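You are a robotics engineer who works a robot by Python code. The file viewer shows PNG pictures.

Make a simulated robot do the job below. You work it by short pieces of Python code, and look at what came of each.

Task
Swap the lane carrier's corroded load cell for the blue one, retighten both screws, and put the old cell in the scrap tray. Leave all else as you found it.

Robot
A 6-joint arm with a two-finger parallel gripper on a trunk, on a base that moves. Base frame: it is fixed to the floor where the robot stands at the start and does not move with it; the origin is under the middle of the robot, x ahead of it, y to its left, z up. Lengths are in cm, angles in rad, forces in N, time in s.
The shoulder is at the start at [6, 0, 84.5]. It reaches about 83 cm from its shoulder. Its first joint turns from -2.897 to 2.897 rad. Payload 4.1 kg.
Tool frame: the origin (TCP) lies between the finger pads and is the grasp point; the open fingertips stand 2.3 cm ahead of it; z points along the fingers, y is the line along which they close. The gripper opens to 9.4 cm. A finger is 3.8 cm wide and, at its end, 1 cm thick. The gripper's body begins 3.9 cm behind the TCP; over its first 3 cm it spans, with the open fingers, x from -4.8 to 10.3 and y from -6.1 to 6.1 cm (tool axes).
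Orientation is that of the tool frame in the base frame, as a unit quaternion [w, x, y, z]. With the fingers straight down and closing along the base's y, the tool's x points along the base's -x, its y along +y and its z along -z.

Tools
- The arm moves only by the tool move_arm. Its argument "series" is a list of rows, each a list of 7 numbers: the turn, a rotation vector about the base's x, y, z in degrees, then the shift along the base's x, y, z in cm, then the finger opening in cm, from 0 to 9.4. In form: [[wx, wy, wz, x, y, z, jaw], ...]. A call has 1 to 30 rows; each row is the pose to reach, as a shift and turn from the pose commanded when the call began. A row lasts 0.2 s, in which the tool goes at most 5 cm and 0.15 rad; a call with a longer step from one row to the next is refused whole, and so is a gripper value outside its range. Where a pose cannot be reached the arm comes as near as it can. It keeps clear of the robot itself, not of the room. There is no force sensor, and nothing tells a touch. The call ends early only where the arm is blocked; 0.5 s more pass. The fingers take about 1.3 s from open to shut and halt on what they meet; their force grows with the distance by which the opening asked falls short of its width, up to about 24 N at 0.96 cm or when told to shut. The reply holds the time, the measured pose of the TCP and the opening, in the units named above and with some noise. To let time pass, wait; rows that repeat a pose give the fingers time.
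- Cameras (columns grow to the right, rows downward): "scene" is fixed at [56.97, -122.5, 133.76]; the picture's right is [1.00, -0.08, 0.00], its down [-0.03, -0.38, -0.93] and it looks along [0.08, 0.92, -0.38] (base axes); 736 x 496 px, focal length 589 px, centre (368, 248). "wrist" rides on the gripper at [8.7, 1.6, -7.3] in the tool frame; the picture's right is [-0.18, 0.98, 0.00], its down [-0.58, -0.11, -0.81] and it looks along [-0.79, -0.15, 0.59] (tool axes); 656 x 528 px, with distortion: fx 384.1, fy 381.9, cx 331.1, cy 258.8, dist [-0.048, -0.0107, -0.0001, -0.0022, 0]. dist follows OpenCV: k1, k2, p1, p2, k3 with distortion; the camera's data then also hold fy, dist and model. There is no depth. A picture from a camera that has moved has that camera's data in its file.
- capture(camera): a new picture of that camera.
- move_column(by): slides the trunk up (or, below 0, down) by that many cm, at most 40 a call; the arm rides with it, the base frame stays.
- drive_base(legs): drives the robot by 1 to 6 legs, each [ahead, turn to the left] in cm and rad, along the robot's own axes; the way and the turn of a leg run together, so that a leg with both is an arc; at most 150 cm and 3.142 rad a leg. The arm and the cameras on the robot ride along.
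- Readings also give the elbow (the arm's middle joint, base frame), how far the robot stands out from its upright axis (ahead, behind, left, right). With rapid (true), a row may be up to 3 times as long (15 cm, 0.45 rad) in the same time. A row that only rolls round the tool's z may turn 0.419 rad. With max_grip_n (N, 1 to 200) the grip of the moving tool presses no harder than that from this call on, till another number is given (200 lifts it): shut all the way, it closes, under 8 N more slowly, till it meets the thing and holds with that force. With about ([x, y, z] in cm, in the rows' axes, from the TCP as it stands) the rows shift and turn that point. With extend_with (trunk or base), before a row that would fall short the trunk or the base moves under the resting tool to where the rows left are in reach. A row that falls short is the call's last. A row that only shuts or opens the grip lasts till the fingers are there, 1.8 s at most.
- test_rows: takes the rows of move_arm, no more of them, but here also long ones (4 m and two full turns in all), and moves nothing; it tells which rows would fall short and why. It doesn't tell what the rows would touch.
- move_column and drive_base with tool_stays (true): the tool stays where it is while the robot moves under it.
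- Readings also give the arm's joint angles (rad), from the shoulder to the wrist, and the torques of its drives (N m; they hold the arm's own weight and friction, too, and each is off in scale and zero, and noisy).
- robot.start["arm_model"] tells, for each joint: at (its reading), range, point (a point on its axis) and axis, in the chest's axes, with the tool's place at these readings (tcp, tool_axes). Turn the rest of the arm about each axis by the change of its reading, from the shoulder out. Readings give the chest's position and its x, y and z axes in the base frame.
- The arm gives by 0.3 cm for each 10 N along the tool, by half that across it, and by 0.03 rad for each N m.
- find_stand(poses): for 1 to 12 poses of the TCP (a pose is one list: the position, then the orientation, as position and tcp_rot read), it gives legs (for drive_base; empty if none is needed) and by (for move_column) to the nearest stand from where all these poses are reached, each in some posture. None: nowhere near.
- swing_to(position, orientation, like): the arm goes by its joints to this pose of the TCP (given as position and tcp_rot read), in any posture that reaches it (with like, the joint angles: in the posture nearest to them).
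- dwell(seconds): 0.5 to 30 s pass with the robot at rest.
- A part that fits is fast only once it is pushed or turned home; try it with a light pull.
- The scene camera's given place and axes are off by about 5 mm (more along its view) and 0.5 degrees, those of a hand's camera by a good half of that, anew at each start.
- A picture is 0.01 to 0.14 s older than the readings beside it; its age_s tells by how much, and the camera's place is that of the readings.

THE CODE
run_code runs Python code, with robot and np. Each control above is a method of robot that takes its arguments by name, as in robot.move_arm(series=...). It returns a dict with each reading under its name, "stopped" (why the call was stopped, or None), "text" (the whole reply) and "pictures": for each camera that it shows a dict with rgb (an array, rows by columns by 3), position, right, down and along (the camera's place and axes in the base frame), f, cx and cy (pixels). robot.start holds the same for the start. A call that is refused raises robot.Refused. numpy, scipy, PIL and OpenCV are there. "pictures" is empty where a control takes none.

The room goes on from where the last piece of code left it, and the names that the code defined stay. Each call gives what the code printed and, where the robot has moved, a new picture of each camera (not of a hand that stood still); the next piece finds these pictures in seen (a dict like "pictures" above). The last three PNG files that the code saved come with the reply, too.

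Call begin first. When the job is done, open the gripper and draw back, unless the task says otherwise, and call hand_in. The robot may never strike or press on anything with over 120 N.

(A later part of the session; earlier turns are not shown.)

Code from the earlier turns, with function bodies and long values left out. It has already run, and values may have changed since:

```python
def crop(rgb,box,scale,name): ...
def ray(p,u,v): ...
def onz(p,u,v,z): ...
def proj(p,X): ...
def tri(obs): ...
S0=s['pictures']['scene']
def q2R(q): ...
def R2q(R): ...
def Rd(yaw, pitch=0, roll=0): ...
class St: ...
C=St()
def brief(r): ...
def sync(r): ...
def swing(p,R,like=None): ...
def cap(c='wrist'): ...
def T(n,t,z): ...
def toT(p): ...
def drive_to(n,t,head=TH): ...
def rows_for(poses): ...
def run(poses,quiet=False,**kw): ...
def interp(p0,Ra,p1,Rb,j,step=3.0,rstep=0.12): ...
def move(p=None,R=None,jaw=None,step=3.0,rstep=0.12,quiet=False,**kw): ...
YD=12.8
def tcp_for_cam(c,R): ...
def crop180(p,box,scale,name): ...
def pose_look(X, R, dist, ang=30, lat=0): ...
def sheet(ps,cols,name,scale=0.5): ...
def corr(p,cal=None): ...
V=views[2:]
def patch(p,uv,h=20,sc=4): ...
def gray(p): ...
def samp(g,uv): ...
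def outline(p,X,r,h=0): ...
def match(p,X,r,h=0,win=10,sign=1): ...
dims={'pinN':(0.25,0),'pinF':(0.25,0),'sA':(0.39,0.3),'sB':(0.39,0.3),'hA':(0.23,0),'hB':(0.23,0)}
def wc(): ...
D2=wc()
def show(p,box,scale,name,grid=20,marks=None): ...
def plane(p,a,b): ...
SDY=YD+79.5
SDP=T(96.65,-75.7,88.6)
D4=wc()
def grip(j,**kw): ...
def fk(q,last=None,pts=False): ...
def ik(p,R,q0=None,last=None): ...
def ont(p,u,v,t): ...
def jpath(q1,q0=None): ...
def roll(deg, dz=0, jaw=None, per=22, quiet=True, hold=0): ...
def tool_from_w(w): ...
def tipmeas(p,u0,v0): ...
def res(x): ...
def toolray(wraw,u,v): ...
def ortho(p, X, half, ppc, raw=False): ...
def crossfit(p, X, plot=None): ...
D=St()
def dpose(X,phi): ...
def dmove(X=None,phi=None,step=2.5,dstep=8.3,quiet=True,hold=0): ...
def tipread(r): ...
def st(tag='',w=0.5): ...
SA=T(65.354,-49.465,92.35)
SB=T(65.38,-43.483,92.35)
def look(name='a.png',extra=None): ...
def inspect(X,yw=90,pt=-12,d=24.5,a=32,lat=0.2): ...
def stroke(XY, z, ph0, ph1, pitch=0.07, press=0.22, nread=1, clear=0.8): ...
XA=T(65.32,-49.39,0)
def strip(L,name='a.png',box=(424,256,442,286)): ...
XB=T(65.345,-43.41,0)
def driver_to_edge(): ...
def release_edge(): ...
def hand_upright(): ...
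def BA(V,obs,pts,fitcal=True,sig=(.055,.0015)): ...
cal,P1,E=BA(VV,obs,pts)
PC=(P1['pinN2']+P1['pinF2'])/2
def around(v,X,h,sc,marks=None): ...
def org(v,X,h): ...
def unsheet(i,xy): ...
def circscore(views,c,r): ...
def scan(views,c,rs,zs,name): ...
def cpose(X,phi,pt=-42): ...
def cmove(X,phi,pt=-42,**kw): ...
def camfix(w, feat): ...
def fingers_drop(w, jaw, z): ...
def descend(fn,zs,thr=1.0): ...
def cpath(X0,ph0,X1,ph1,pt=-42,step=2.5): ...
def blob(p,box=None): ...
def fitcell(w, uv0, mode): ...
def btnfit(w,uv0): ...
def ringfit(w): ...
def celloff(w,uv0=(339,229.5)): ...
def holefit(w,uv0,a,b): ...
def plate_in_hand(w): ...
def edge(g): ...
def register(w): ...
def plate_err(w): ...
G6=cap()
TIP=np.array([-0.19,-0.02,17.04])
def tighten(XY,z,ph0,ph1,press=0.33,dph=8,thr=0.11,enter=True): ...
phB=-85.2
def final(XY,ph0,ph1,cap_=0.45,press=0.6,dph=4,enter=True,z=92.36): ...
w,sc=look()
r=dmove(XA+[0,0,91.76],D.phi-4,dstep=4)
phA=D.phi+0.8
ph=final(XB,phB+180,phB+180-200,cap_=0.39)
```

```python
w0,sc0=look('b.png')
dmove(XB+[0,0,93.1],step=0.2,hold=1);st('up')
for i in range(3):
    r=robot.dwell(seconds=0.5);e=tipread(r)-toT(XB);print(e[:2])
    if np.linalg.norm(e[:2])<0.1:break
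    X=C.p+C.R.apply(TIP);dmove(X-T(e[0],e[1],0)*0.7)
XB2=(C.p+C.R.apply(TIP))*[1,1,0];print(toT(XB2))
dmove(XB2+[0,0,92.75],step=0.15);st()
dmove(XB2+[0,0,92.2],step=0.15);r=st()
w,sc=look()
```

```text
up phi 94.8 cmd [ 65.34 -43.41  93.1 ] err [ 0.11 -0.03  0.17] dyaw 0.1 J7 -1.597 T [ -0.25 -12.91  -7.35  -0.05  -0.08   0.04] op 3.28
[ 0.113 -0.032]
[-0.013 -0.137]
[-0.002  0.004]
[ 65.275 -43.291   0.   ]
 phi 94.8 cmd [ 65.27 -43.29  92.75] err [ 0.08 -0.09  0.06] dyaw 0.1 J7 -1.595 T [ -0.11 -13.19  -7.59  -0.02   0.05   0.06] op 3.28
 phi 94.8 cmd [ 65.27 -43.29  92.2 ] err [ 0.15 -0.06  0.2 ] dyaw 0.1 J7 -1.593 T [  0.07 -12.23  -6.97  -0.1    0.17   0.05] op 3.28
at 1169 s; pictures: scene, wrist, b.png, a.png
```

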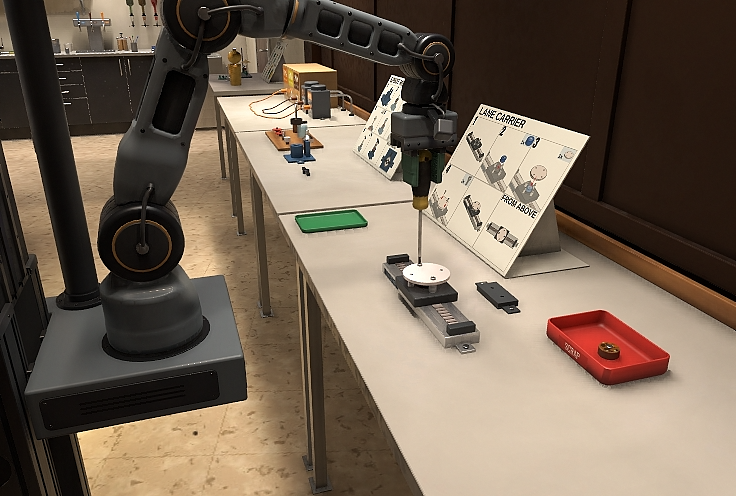

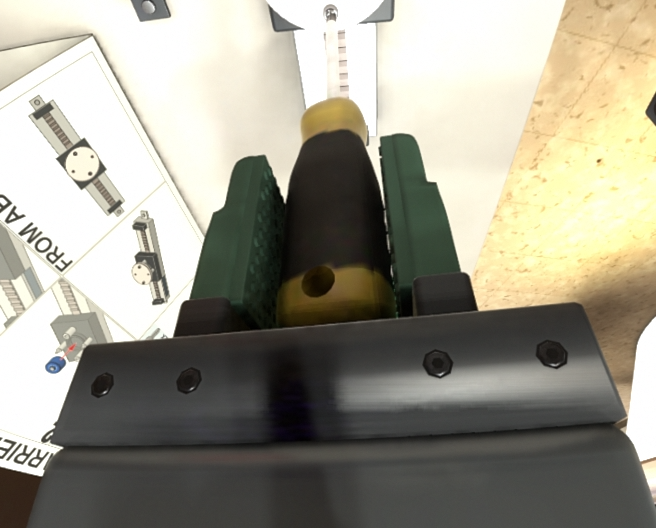

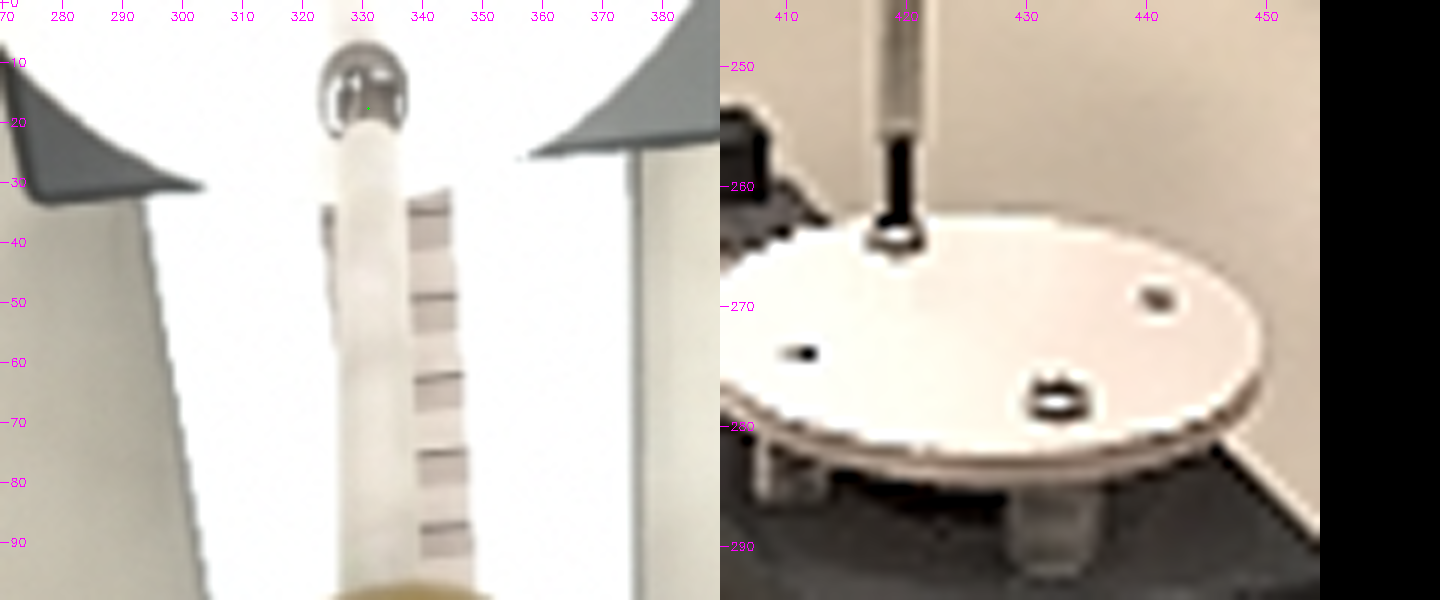

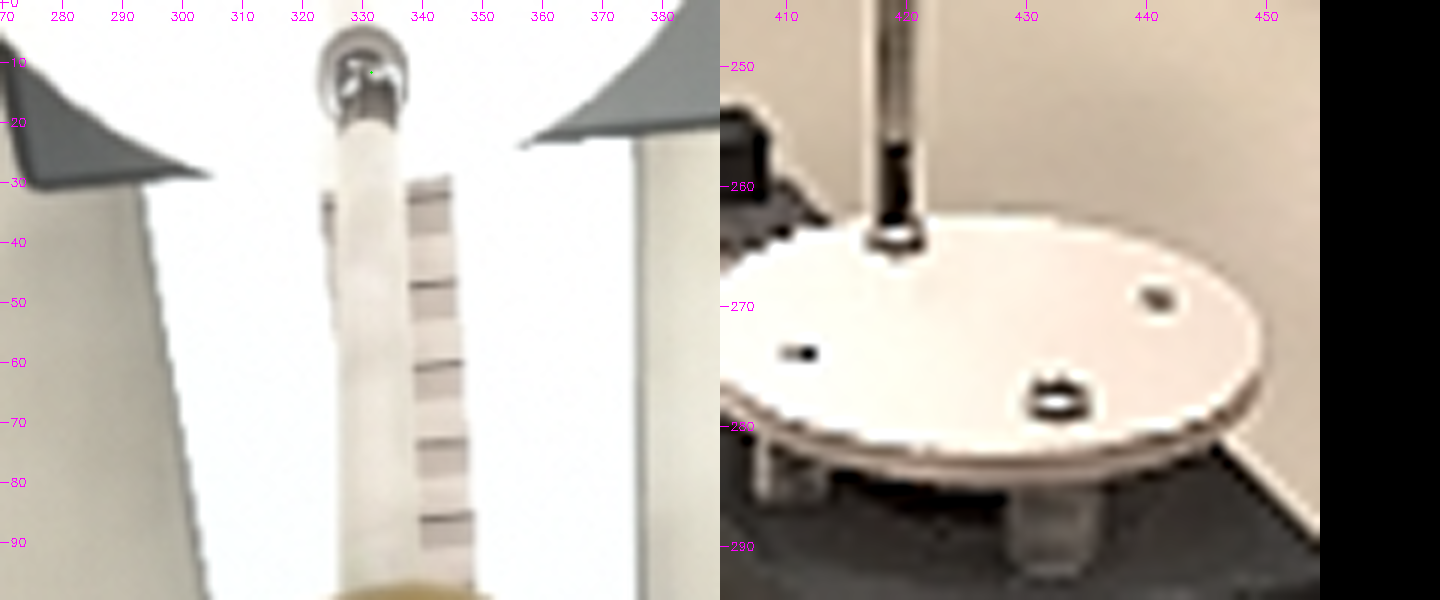

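```python
XB3=T(65.35,-43.38,0)
dmove(XB3+[0,0,91.76],step=0.15);st('pr')
ph=final(XB3,D.phi,D.phi-200,cap_=0.39,enter=False);print(ph)
st('dwell');w,sc=look()
```

```text
pr phi 94.8 cmd [ 65.35 -43.38  91.76] err [0.09 0.11 0.59] dyaw 0.2 J7 -1.6 T [ 0.2  -9.96 -5.   -0.32 -0.02  0.05] op 3.28
cap
phi [91.0, 87.0, 83.0, 79.0, 75.0, 71.0, 67.0, 63.0, 59.0, 55.0, 51.0, 47.0, 43.0, 39.0, 35.0, 31.0, 27.0, 23.0, 19.0, 15.0, 11.0, 7.0, 3.0, -1.0, -5.0, -9.0, -13.0, -17.0, -21.0, -25.0, -29.0, -33.0, -37.0]
T7 [0.16, 0.14, 0.16, 0.19, 0.17, 0.17, 0.21, 0.23, 0.21, 0.23, 0.24, 0.25, 0.11, 0.25, 0.27, 0.27, 0.3, 0.33, 0.31, 0.31, 0.31, 0.27, 0.34, 0.37, 0.36, 0.37, 0.37, 0.33, 0.34, 0.38, 0.36, 0.41, 0.42]
dyaw [0.5, 0.5, 0.6, 0.5, 0.6, 0.6, 0.4, 0.6, 0.4, 0.6, 0.7, 0.8, 0.2, 0.8, 0.5, 0.6, 0.6, 0.8, 0.6, 0.8, 0.9, 0.9, 0.6, 0.8, 0.7, 1.0, 0.9, 1.1, 0.7, 0.9, 0.9, 0.9, 1.0]
z [92.35, 92.35, 92.34, 92.4, 92.4, 92.36, 92.36, 92.37, 92.26, 92.26, 92.26, 92.34, 92.42, 92.42, 92.36, 92.36, 92.36, 92.36, 92.36, 92.31, 92.31, 92.48, 92.48, 92.38, 92.38, 92.38, 92.38, 92.38, 92.38, 92.38, 92.36, 92.31, 92.31]
T2 [-9.6, -10.3, -8.5, -9.1, -8.8, -9.9, -9.2, -9.3, -9.3, -9.6, -10.0, -8.8, -8.5, -8.7, -9.0, -9.0, -9.0, -8.8, -8.9, -8.4, -8.5, -8.8, -9.1, -9.7, -9.8, -10.2, -9.8, -10.0, -10.3, -10.0, -10.1, -9.9, -9.8]
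-37.2
dwell phi -37.2 cmd [ 65.35 -43.38  91.76] err [-0.06  0.04  0.55] dyaw 0.7 J7 0.7 T [ 0.26 -9.68 -5.07  0.06 -0.02  0.29] op 3.28
at 1190 s; pictures: scene, wrist, a.png
```

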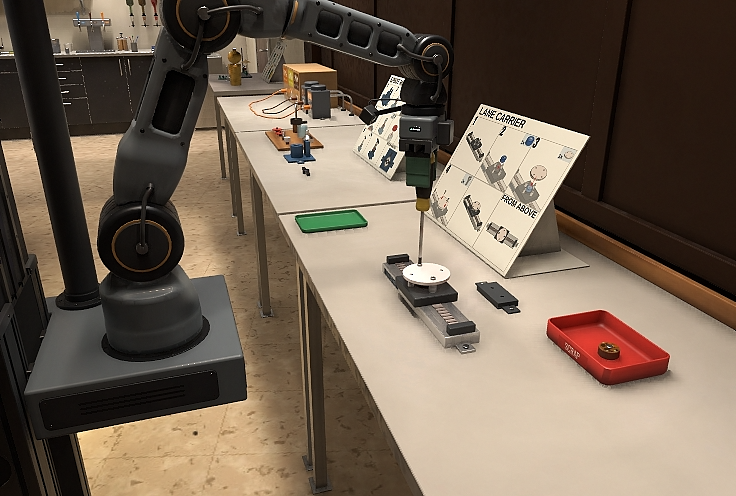

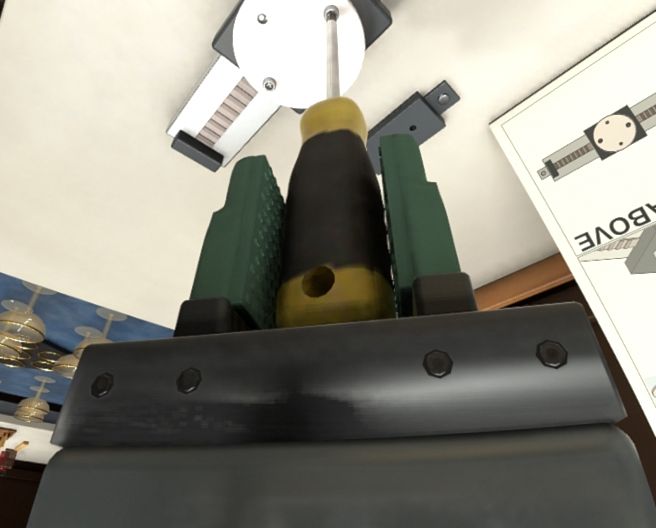

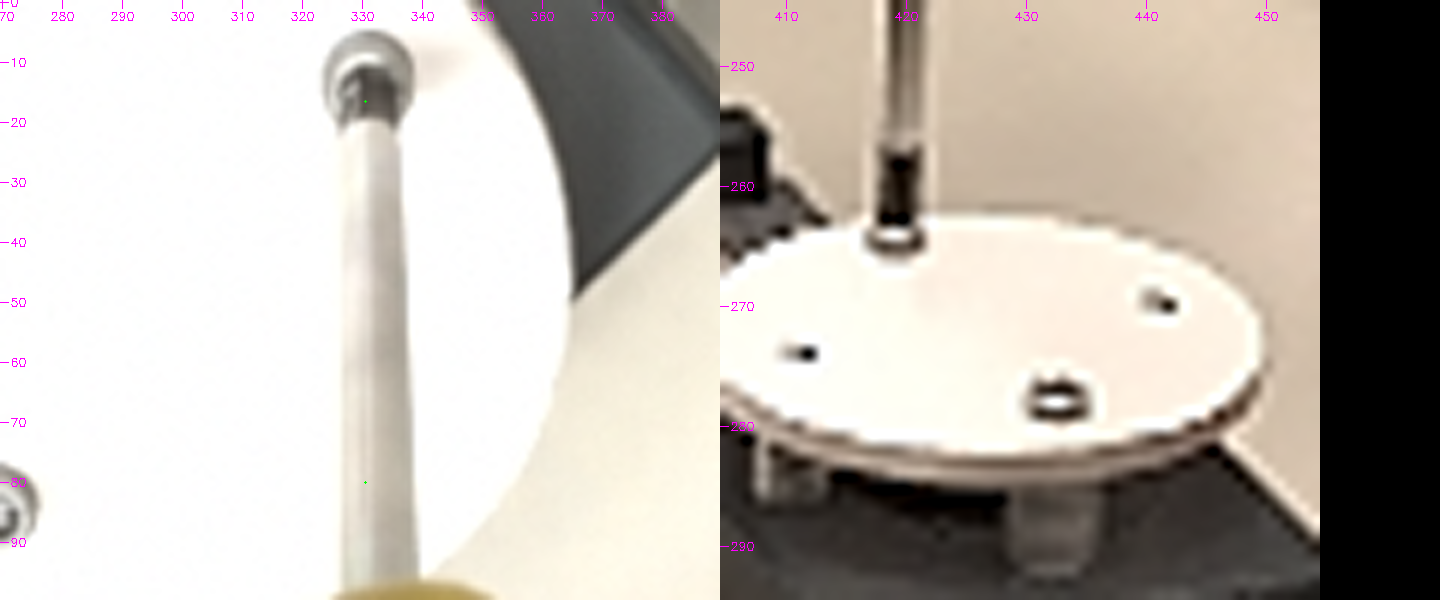

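```python
phB=D.phi+0.9
dmove(None,phB);dmove(XB3+[0,0,93.2],step=0.2,hold=1);dmove(XB3+[0,0,94.5]);dmove(XA+[0,0,94.5],phA)
dmove(XA+[0,0,93.1],step=0.5)
for i in range(3):
    r=robot.dwell(seconds=0.5);e=tipread(r)-toT(XA);print(e[:2])
    if np.linalg.norm(e[:2])<0.1:break
    X=C.p+C.R.apply(TIP);dmove(X-T(e[0],e[1],0)*0.7)
X2=(C.p+C.R.apply(TIP))*[1,1,0]
dmove(X2+[0,0,92.2],step=0.15);r=st('in')
if tipread(r)[2]<92.56:
    dmove(XA+[0,0,91.76],step=0.15)
    ph=final(XA,D.phi,D.phi-16,cap_=0.39,enter=False);print(ph)
    phA=D.phi+0.9;dmove(None,phA)
dmove(XA+[0,0,93.2],step=0.2,hold=1);dmove(XA+[0,0,97],step=1.5)
```

```text
[-0.136 -0.118]
[0.062 0.032]
in phi -50.7 cmd [ 65.42 -49.31  92.2 ] err [0.05 0.1  0.21] dyaw -0.0 J7 0.817 T [ -0.13 -12.54  -7.29   0.11  -0.09   0.06] op 3.28
range
phi [-55.0, -59.0, -63.0, -67.0]
T7 [0.27, 0.27, 0.33, 0.27]
dyaw [0.7, 0.9, 0.7, 0.8]
z [92.31, 92.31, 92.31, 92.3]
T2 [-8.8, -10.2, -9.0, -8.9]
-66.7
at 1206 s; pictures: scene, wrist
```

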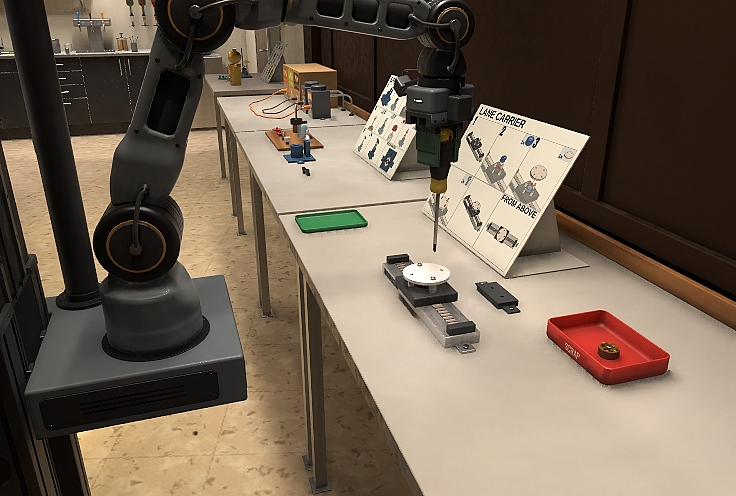

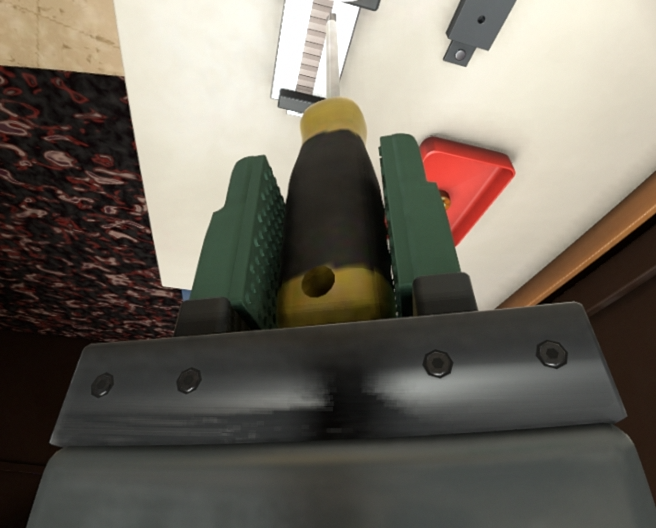

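```python
dmove(XA+[0,0,98],0)
back=(C.p.copy(),C.R);I=[]
for yw in(0,10):
    R=Rd(YD+yw,-22);p=pose_look(PC,R,28,27,0.0);tp=toT(p+R.apply(TIP));print('tip',tp);assert tp[2]>93.5
    move(p+[0,0,3],R,quiet=True);move(p,R,step=1,quiet=True);robot.dwell(seconds=0.7);w=wc();I.append(w)
    print('A',crossfit(w,SA),'B',crossfit(w,SB));move(p+[0,0,3],R,quiet=True)
move(*back,quiet=True)
wrap=lambda a:(a+45)%90-45
print('expected A',wrap(phA+5.2),'(unmoved by the check:',wrap(-50.7+5.2),') B',wrap(phB+5.2))
sheet([ortho(w,X,0.8,200) for w in I for X in(SA,SB)],4,'a.png',1)
```

```text
tip [ 62.066 -45.284  93.879]
A [18.464 -0.08   0.1   39.404] B [ 24.705  -0.06    0.1   -20.703]
tip [ 61.913 -45.876  93.879]
A [17.355  0.02  -0.04  39.242] B [ 23.131   0.02   -0.04  -19.989]
expected A 29.400000000000006 (unmoved by the check: 44.5 ) B -31.100000000000005
at 1215 s; pictures: scene, wrist, a.png
```

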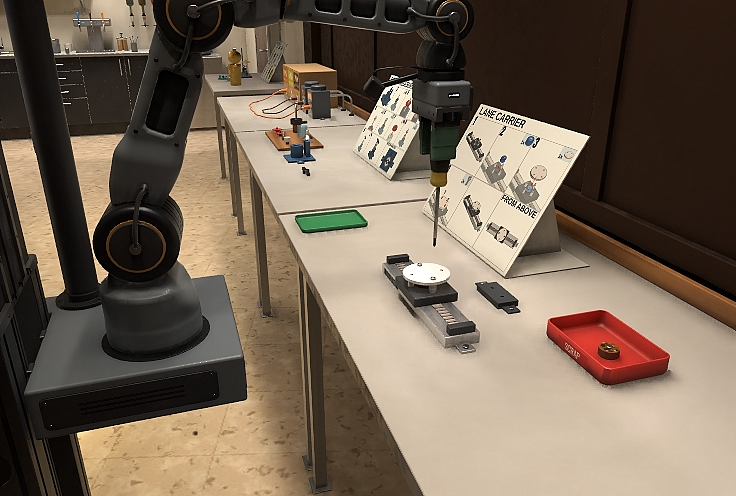

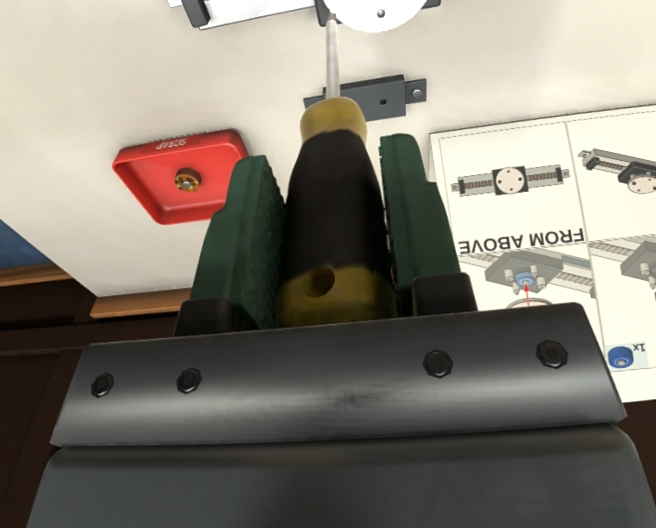

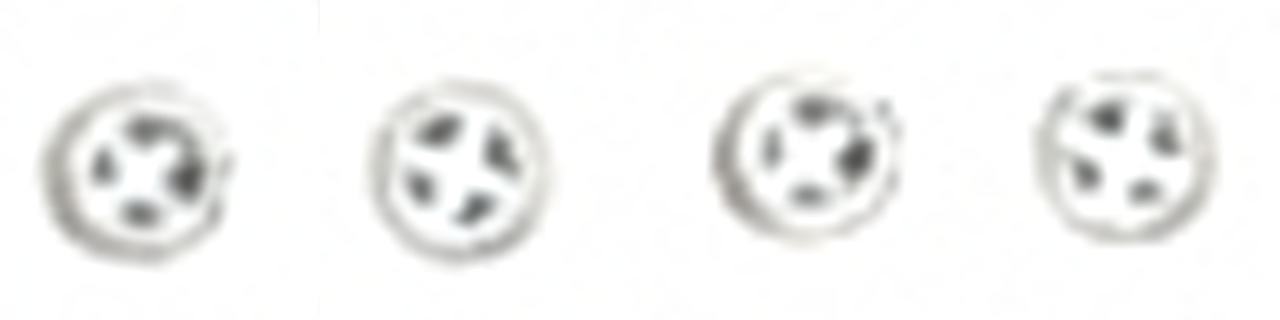

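```python
driver_to_edge()
w=release_edge();show(w,(180,0,500,330),2,'a.png');
```

```text
t 1226.4 pos [65.95, -65.2, 90.13] q [-0.079, 0.729, 0.087, 0.674] open 3.28 stop None
   J [1.237, 0.78, 0.0, 2.183, 1.888, 1.435, 0.166] T [0.09, -15.01, -0.12, -2.79, 0.22, 1.3, 0.01] base [24.72, -41.98, 0.24] chest [24.68, -41.89, 104.52]
t 1227.8 pos [66.01, -65.14, 88.59] q [-0.079, 0.729, 0.087, 0.674] open 3.28 stop None
   J [1.237, 0.827, 0.0, 2.164, 1.892, 1.443, 0.14] T [-0.17, -15.07, -0.38, -2.55, 0.21, 1.31, 0.02] base [24.72, -41.98, 0.24] chest [24.68, -41.89, 104.53]
t 1228.9 pos [65.84, -65.21, 88.52] q [-0.078, 0.729, 0.086, 0.674] open 3.28 stop None
   J [1.237, 0.836, 0.0, 2.159, 1.892, 1.445, 0.136] T [-0.18, -15.3, -0.03, -2.44, 0.2, 1.28, 0.03] base [24.72, -41.98, 0.24] chest [24.68, -41.89, 104.53]
88.08 [65.95, -65.17, 88.3] [-0.02, -15.23, -0.15, -2.54, 0.2, 1.31, 0.04]
88.0 [65.95, -65.18, 88.25] [0.03, -14.77, -0.24, -2.54, 0.19, 1.27, 0.02]
87.93 [65.9, -65.1, 88.14] [-0.1, -14.92, -0.04, -2.62, 0.18, 1.27, 0.02]
t 1233.0 pos [66.02, -65.15, 88.05] q [-0.077, 0.729, 0.085, 0.675] open 3.76 stop None
   J [1.237, 0.845, 0.0, 2.155, 1.892, 1.447, 0.131] T [-0.22, -14.7, -0.11, -2.39, 0.14, 1.11, 0.01] base [24.72, -41.98, 0.24] chest [24.68, -41.89, 104.53]
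t 1235.6 pos [66.02, -65.16, 88.05] q [-0.078, 0.729, 0.086, 0.674] open 5.99 stop None
   J [1.237, 0.845, 0.0, 2.154, 1.892, 1.447, 0.133] T [-0.03, -14.79, -0.14, -2.52, 0.15, 1.1, 0.01] base [24.72, -41.98, 0.24] chest [24.68, -41.89, 104.53]
at 1239 s; pictures: scene, wrist, a.png
```

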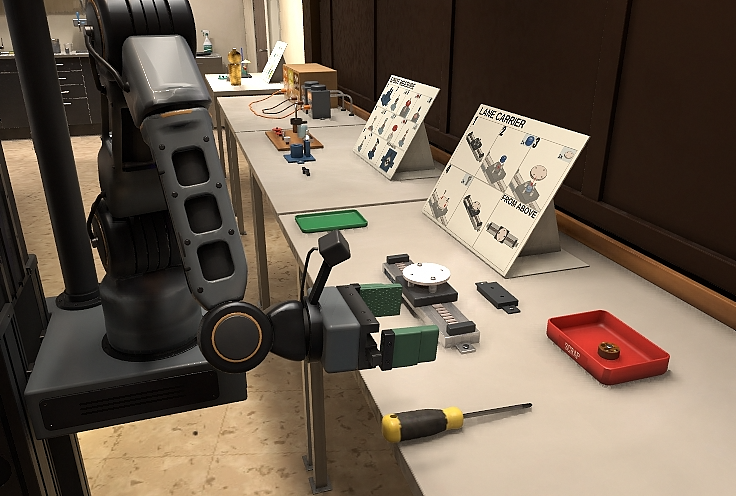

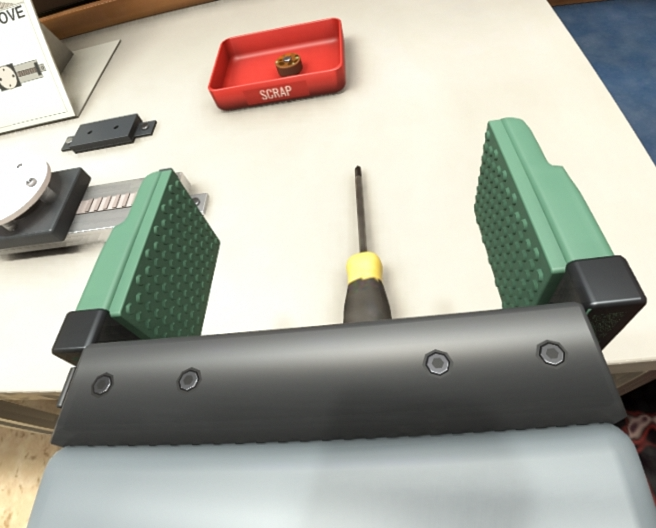

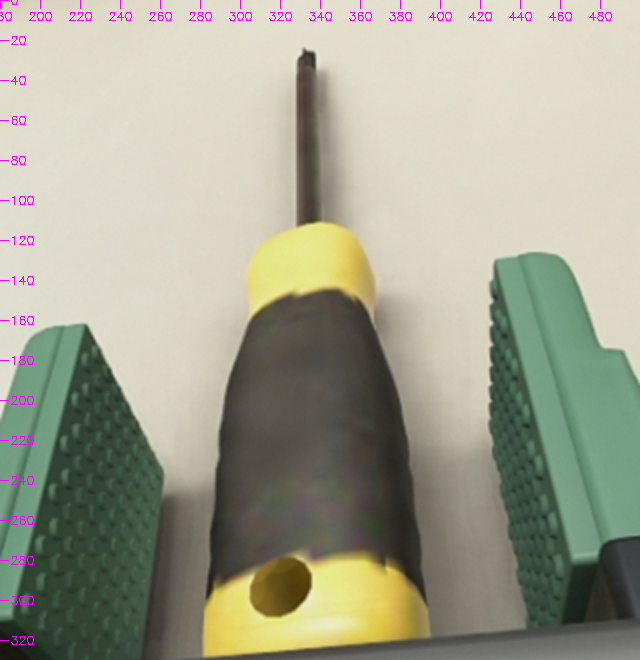

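```python
hand_upright()
idx=[8,9,10,0,3,4,5,7];V6={}
for i in idx:
    p,R=tool_from_w(V[i]);assert p[2]>97
    move(p+[0,0,1],R,quiet=True);move(p,R,quiet=True);robot.dwell(seconds=0.7);V6[i]=cap()
move(T(62,-46.5,101),Rd(YD,0),quiet=True)
ims=[]
for i in(0,8,3,7):
    for X in(P1['sA'],P1['sB']):
        for v in(V[i],V6[i]):ims.append(patch(v,proj(corr(v),X)[0],20,7))
sheet(ims,4,'a.png',1)
sheet([around(v,PC,105,2.2) for v in (V[0],V[8],V[3],V6[0],V6[8],V6[3])],3,'b.png',1)
```

```text
at 1273 s; pictures: scene, wrist, a.png, b.png
```

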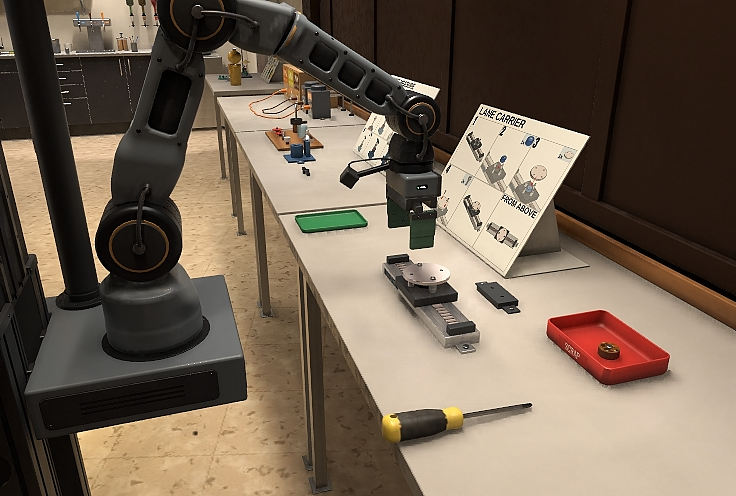

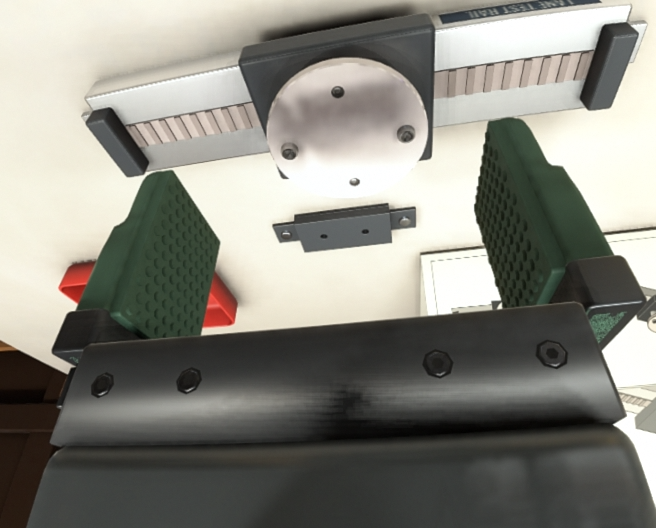

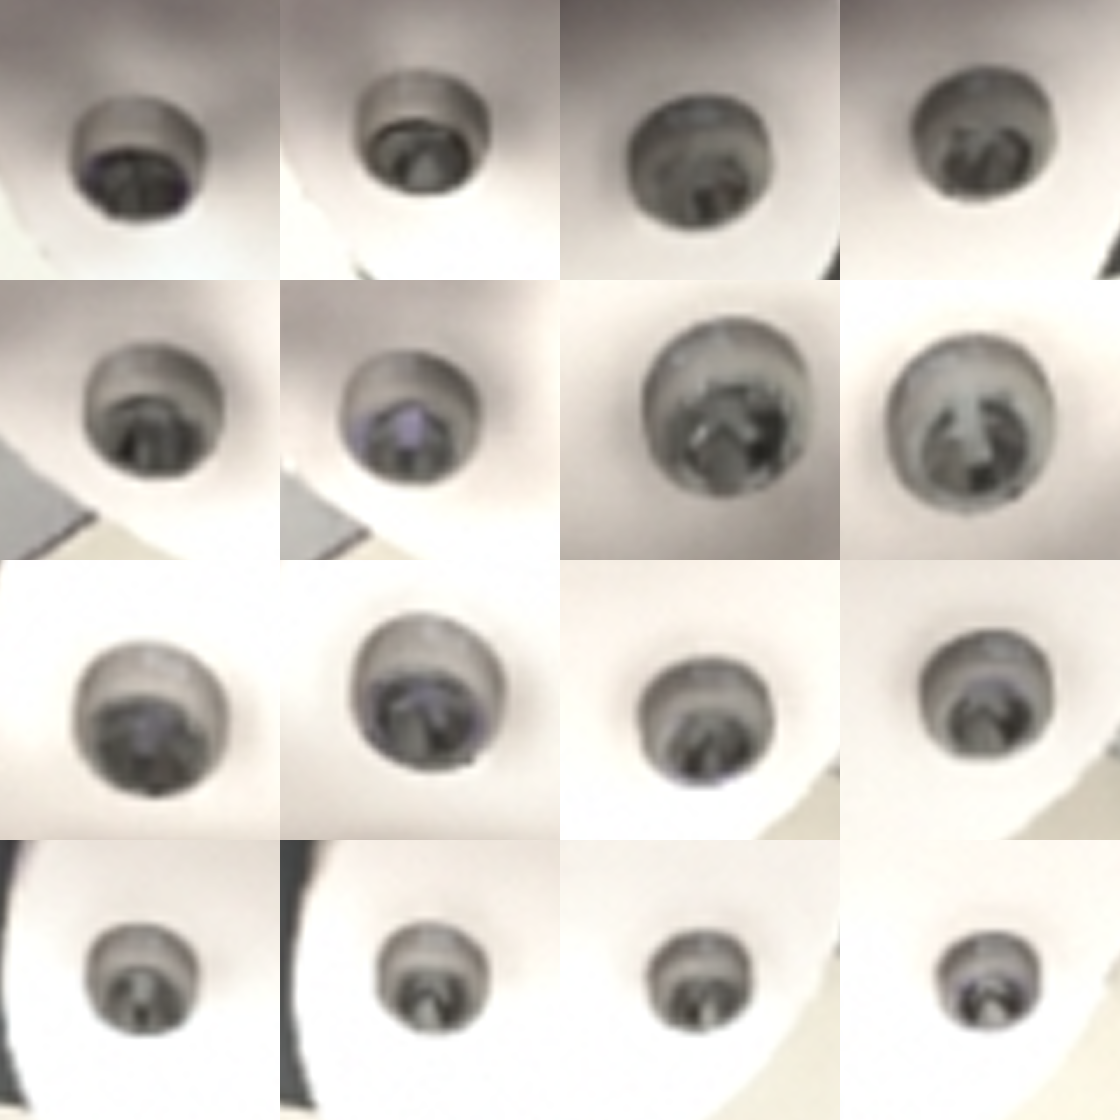

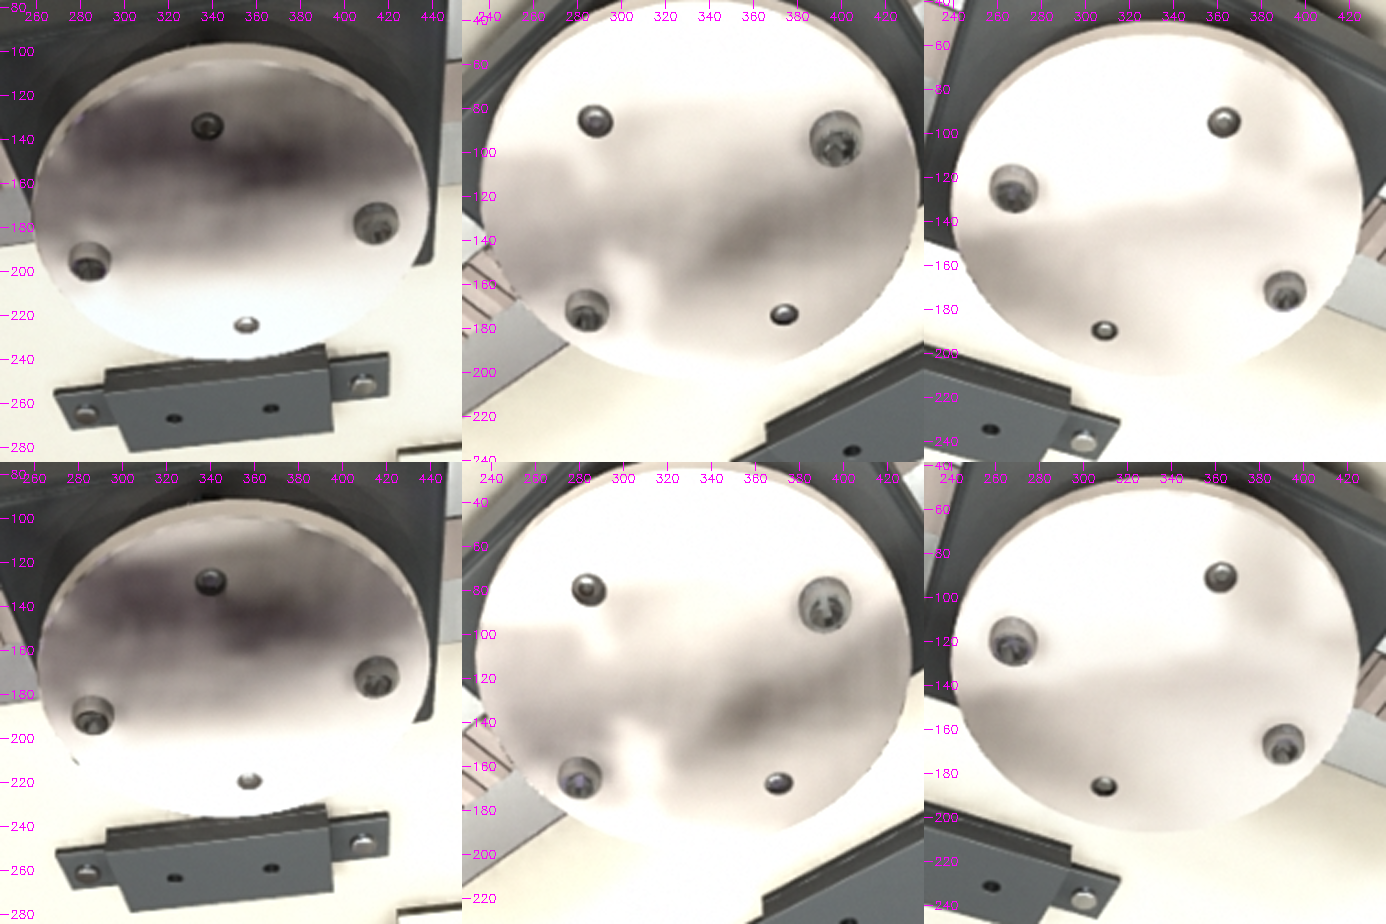

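```python
def heights(vs):
    ptsx={k:P1[k] for k in['pinN','pinF','sA','sB','hA','hB']};ob=[]
    for i,v in enumerate(vs):
        for k in ptsx:
            u=proj(corr(v),ptsx[k])[0]
            if not(12<u[0]<640 and 6<u[1]<320):continue
            uv,sc_=match(corr(v),ptsx[k],*dims[k],win=7)
            if sc_>4.3:ob.append((i,k,uv,sc_))
    _,P,_=BA(vs,ob,ptsx,fitcal=False)
    zp=(P['pinN'][2]+P['pinF'][2])/2
    print('plate z',round(zp,3),'head mid over plate',round(P['sA'][2]-zp,3),round(P['sB'][2]-zp,3),'plate over holder',round(zp-(P['hA'][2]+P['hB'][2])/2,3),toT(P['sA']),toT(P['sB']))
heights([V[i] for i in idx]);heights([V6[i] for i in idx])
print([ (crossfit(corr(V6[i]),X)[[0,3]]).round(1) for i,X in((4,SA),(5,SA),(9,SB),(10,SB))])
```

```text
cal [-0.  0.  0.] [0. 0. 0.] sd [0.3 0.3 0.3 6.  6.  6. ]
px med 0.20379572427666662 3.019479567519568
E rms [0.025 0.067 0.076 0.536 0.916 0.912]
plate z 92.073 head mid over plate 0.062 0.041 plate over holder 4.809 [ 65.392 -49.488  92.134] [ 65.423 -43.453  92.114]
cal [0. 0. 0.] [0. 0. 0.] sd [0.3 0.3 0.3 6.  6.  6. ]
px med 0.203698973219808 3.7771781601546763
E rms [0.022 0.026 0.078 0.72  0.48  1.964]
plate z 92.129 head mid over plate -0.017 -0.034 plate over holder 4.844 [ 65.381 -49.492  92.112] [ 65.367 -43.425  92.095]
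[array([20.8, 37.2]), array([37.1, 39.5]), array([ 40.4, -22.1]), array([ 35.1, -21.4])]
at 1273 s; pictures: none, as the robot has not moved
```

```python
move(T(52,-78,100),Rd(YD,0),jaw=6,quiet=True)
move(T(51.8,-78.0,92),step=2,quiet=True);robot.dwell(seconds=0.5);N0=cap()
move(T(51.8,-78.0,88.6),step=1,quiet=True);r=robot.dwell(seconds=0.5);brief(r)
N1=cap();sheet([show(k,(150,0,520,340),1.8,None) for k in (D4,N1)],2,'a.png',1)
```

```text
t 1279.5 pos [67.99, -64.59, 88.75] q [-0.001, -0.112, 0.994, -0.001] open 5.99 stop None
   J [0.806, 0.548, 0.0, 1.862, -0.005, 0.73, -0.791] T [-0.13, -15.18, -0.16, -5.45, 0.0, 0.01, 0.01] base [24.72, -41.98, 0.24] chest [24.68, -41.88, 104.53]
at 1280 s; pictures: scene, wrist, a.png
```

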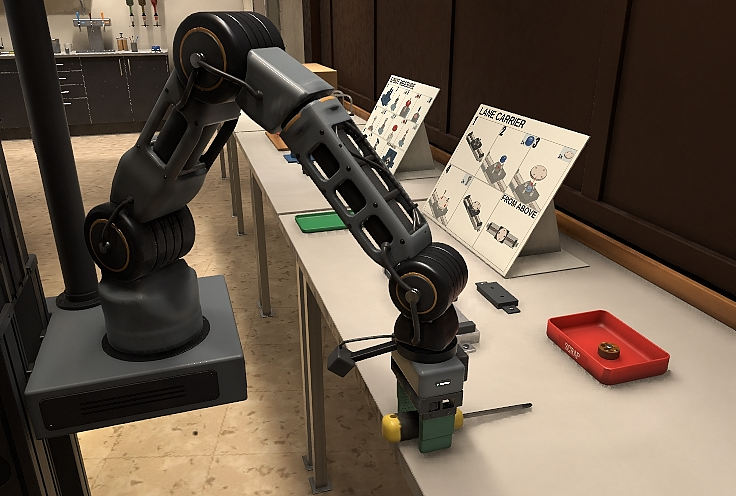

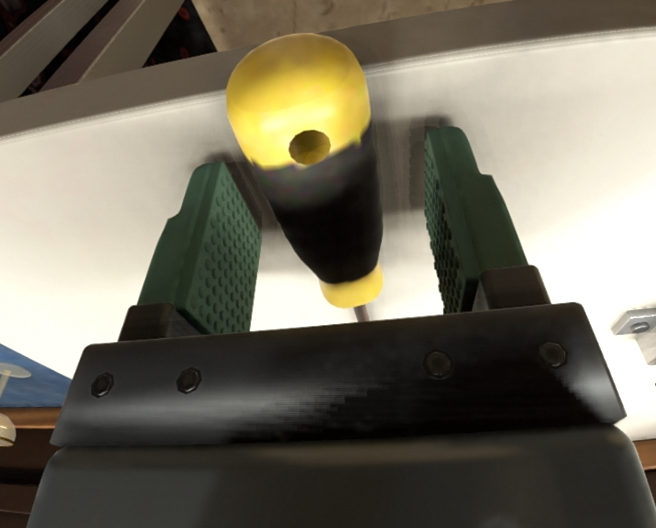

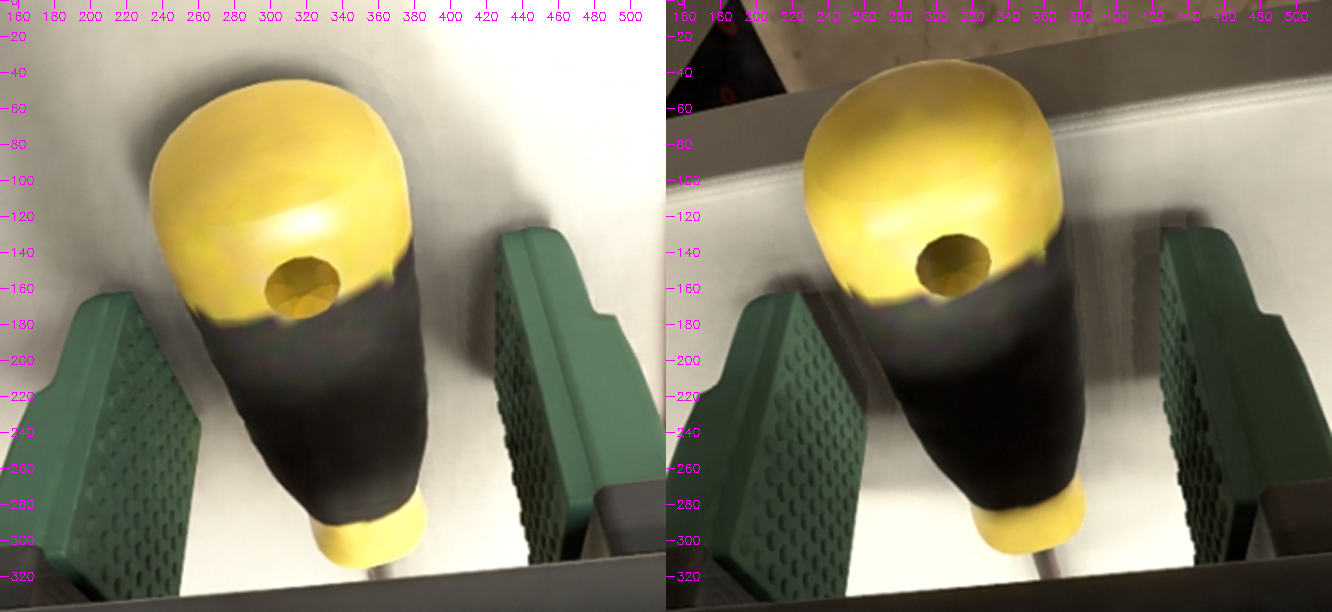

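```python
move(T(51.7,-78.03,88.5),quiet=True)
grip(3.7);r=grip(0);assert 3.1<r['opening']<3.5
move(C.p+[0,0,4],step=1,quiet=True);move(T(53,-76,104),quiet=True)
r=move(T(56,-56,106),Rd(YD,0))
r=robot.move_column(by=8);sync(r);brief(r)
r=drive_to(29.5,-60.8)
print(toT([*r['robot x, y, heading'][:2],0]))
```

```text
t 1281.4 pos [67.82, -64.66, 88.76] q [-0.001, -0.112, 0.994, -0.001] open 3.68 stop None
   J [0.81, 0.55, 0.0, 1.864, -0.005, 0.726, -0.794] T [-0.24, -15.07, -0.1, -5.39, 0.0, 0.01, 0.03] base [24.72, -41.98, 0.24] chest [24.68, -41.88, 104.53]
t 1282.8 pos [67.79, -64.77, 88.73] q [-0.001, -0.112, 0.994, 0.0] open 3.26 stop None
   J [0.81, 0.55, 0.0, 1.864, -0.005, 0.73, -0.794] T [-0.01, -14.21, -0.09, -5.31, -0.01, -0.02, 0.03] base [24.72, -41.98, 0.24] chest [24.67, -41.88, 104.53]
t 1287.2 pos [66.92, -42.43, 106.1] q [-0.002, -0.112, 0.994, -0.001] open 3.26 stop None
   J [0.284, 0.038, 0.0, 1.99, -0.005, 1.115, -0.272] T [0.46, -9.39, -0.04, -7.49, 0.07, 0.08, -0.01] base [24.72, -41.98, 0.24] chest [24.69, -41.9, 104.53]
t 1288.7 pos [66.96, -42.4, 113.91] q [-0.002, -0.112, 0.994, -0.001] open 3.26 stop None
   J [0.284, 0.037, 0.0, 1.991, -0.003, 1.117, -0.272] T [-0.21, -9.97, -0.02, -7.5, 0.0, 0.07, 0.07] base [24.72, -41.98, 0.24] chest [24.6, -41.83, 112.31]
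[[0, -0.7913930082819838], [20.564857184292254, 0], [0, 0.7747951525372576]]
t 1294.3 pos [83.88, -54.48, 113.97] q [-0.002, -0.097, 0.995, -0.002] open 3.26 stop None
   J [0.284, 0.035, 0.0, 1.99, -0.005, 1.119, -0.271] T [0.59, -9.65, -0.02, -6.87, 0.05, -0.07, 0.0] base [41.69, -52.68, 0.199] chest [41.78, -52.64, 112.22]
[ 28.983 -60.607   0.   ]
at 1294 s; pictures: scene, wrist
```

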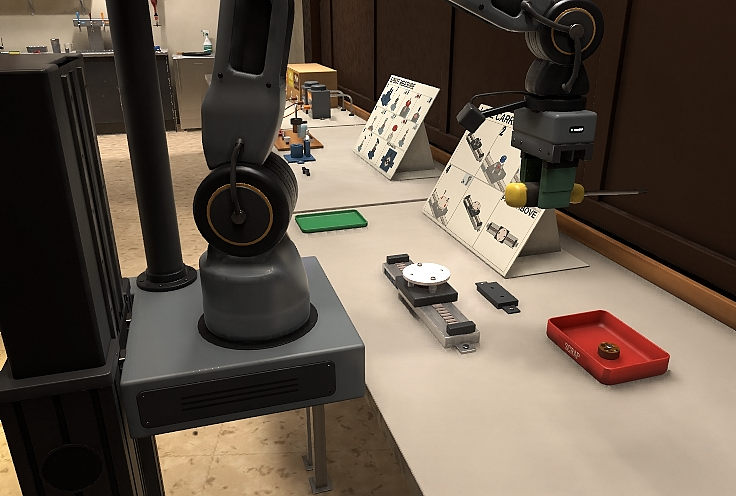

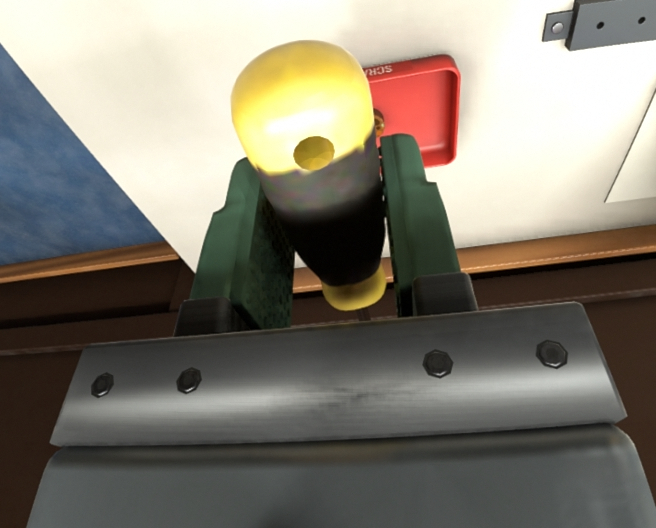

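```python
print(ik(SDP+[0,0,9],Rd(SDY,0)),ik(SDP,Rd(SDY,0)))
move(T(76,-75,110),Rd(SDY,0),quiet=True)
move(T(93,-75.7,98),quiet=True);r=move(SDP+[0,0,6],step=1.5,quiet=True)
assert not r['stopped']
move(SDP+[0,0,1.2],step=1.2,quiet=True)
descend(lambda z:move(np.r_[SDP[:2],z],step=0.3,quiet=True),(89.3,89.0,88.8,88.65,88.5,88.4),thr=0.9)
grip(3.8);robot.dwell(seconds=1);grip(5.6);robot.dwell(seconds=1)
move(SDP+[0,0,4],step=1,quiet=True);move(T(96,-77,100),Rd(YD+77,0),jaw=9.4);robot.dwell(seconds=0.5)
N2=cap();sheet([show(k,(150,0,520,340),1.8,None) for k in (D2,N2)],2,'a.png',1)
```

```text
(array([ 0.222,  1.158,  0.   ,  0.701,  0.   ,  1.282, -1.627]), np.float64(1.8739502745039766e-14)) (array([ 0.222,  1.314,  0.   ,  0.674,  0.   ,  1.153, -1.627]), np.float64(1.7436804715566438e-12))
89.3 err [ 0.05  0.08 -0.01] [  0.24 -22.72  -7.22   0.03   0.01   0.01]
89.0 err [0.01 0.15 0.1 ] [ -0.06 -22.9   -7.38   0.03  -0.01   0.04]
88.8 err [0.06 0.01 0.15] [ -0.14 -22.67  -7.4    0.01   0.03   0.05]
88.65 err [-0.01 -0.03  0.08] [ -0.04 -22.66  -7.41   0.     0.     0.04]
88.5 err [-0.01 -0.03  0.23] [ -0.04 -20.73  -6.34  -0.02  -0.03   0.05]
contact
t 1307.9 pos [111.01, -52.36, 88.67] q [0.0, 0.721, -0.693, -0.001] open 3.8 stop None
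   J [0.22, 1.325, 0.0, 0.651, 0.0, 1.166, -1.623] T [-0.21, -22.17, -0.18, -7.08, -0.02, 0.03, 0.04] base [41.69, -52.68, 0.199] chest [41.79, -52.65, 112.22]
t 1310.3 pos [111.01, -52.36, 88.66] q [0.0, 0.721, -0.693, -0.001] open 5.57 stop None
   J [0.22, 1.326, 0.0, 0.651, 0.0, 1.166, -1.623] T [-0.05, -21.96, -0.14, -7.03, -0.01, 0.01, 0.05] base [41.69, -52.68, 0.199] chest [41.79, -52.65, 112.22]
t 1313.7 pos [110.94, -53.82, 100.09] q [0.0, -0.706, 0.708, -0.002] open 9.39 stop None
   J [0.241, 1.129, 0.0, 0.681, 0.0, 1.33, -1.602] T [-0.19, -21.7, -0.19, -7.17, -0.02, 0.11, 0.03] base [41.69, -52.68, 0.199] chest [41.81, -52.64, 112.21]
at 1314 s; pictures: scene, wrist, a.png
```

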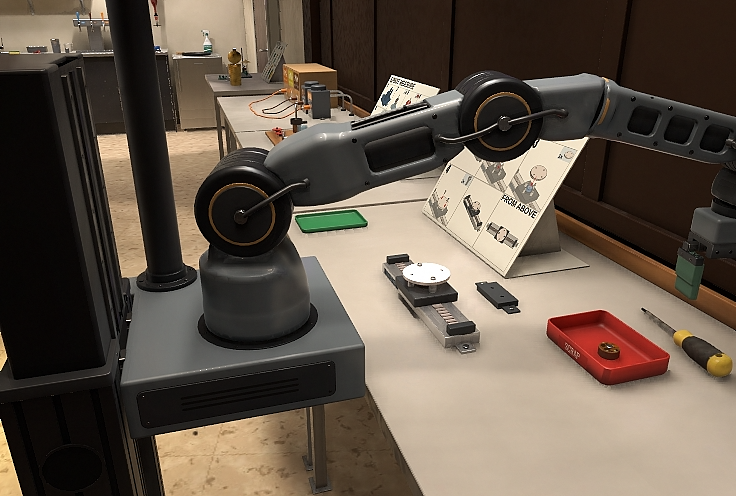

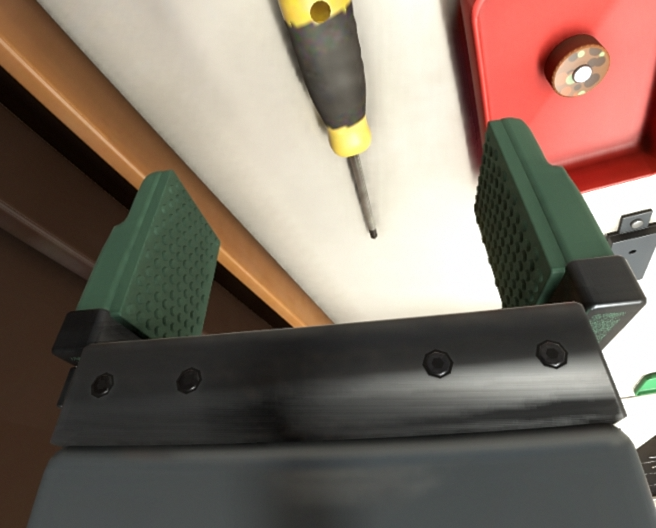

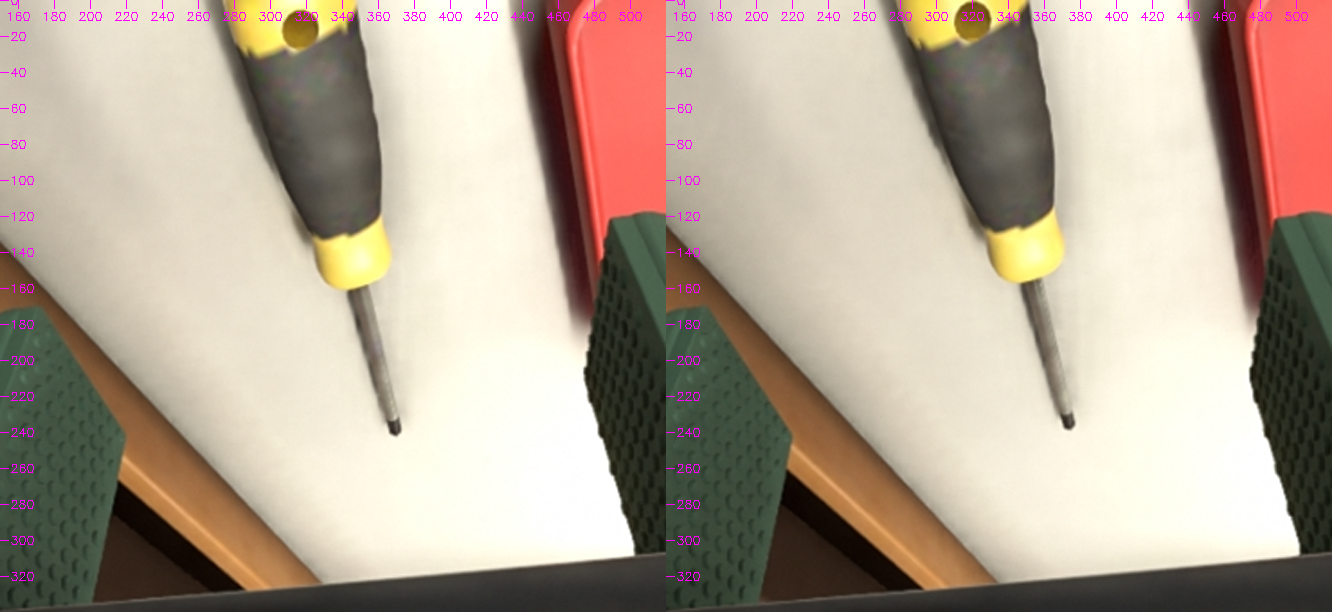

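```python
move(T(88,-74,110),quiet=True);r=move(T(70,-64,116),Rd(YD,0))
r=drive_to(8,-46.5)
r=move(T(42,-46.5,112),Rd(YD,8));robot.dwell(seconds=2)
F=cap('scene');Fw=cap()
sheet([show(p,(280,190,736,400),3,None,grid=0) for p in(S0,F)],1,'a.png',1)
sheet([show(p,(385,245,470,315),8,None,grid=0) for p in(S0,F)],2,'b.png',1)
print(C.last['opening'])
```

```text
t 1318.4 pos [82.46, -46.91, 115.95] q [0.001, -0.113, 0.994, 0.0] open 9.39 stop None
   J [0.072, -0.026, 0.0, 1.997, -0.002, 1.169, -0.091] T [-0.27, -8.56, -0.01, -7.31, 0.11, 0.12, -0.02] base [41.69, -52.68, 0.199] chest [41.81, -52.65, 112.22]
[[0, -0.5675063186323026], [-25.284219609753748, 0], [0, 0.5919084628875768]]
t 1323.4 pos [58.91, -36.98, 116.21] q [0.001, -0.127, 0.992, -0.001] open 9.39 stop None
   J [0.072, -0.028, 0.0, 1.997, -0.002, 1.171, -0.093] T [0.35, -9.1, -0.24, -6.83, 0.09, 0.01, -0.01] base [18.21, -44.42, 0.233] chest [18.37, -43.94, 112.16]
t 1324.5 pos [51.35, -36.06, 111.7] q [0.069, -0.111, 0.991, 0.009] open 9.39 stop None
   J [-0.007, -0.291, 0.0, 2.391, -0.003, 0.904, 0.021] T [0.16, -4.78, -0.07, -6.91, -0.07, -0.2, -0.01] base [18.21, -44.42, 0.231] chest [18.41, -43.93, 112.16]
9.39
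at 1326 s; pictures: scene, wrist, a.png, b.png
```

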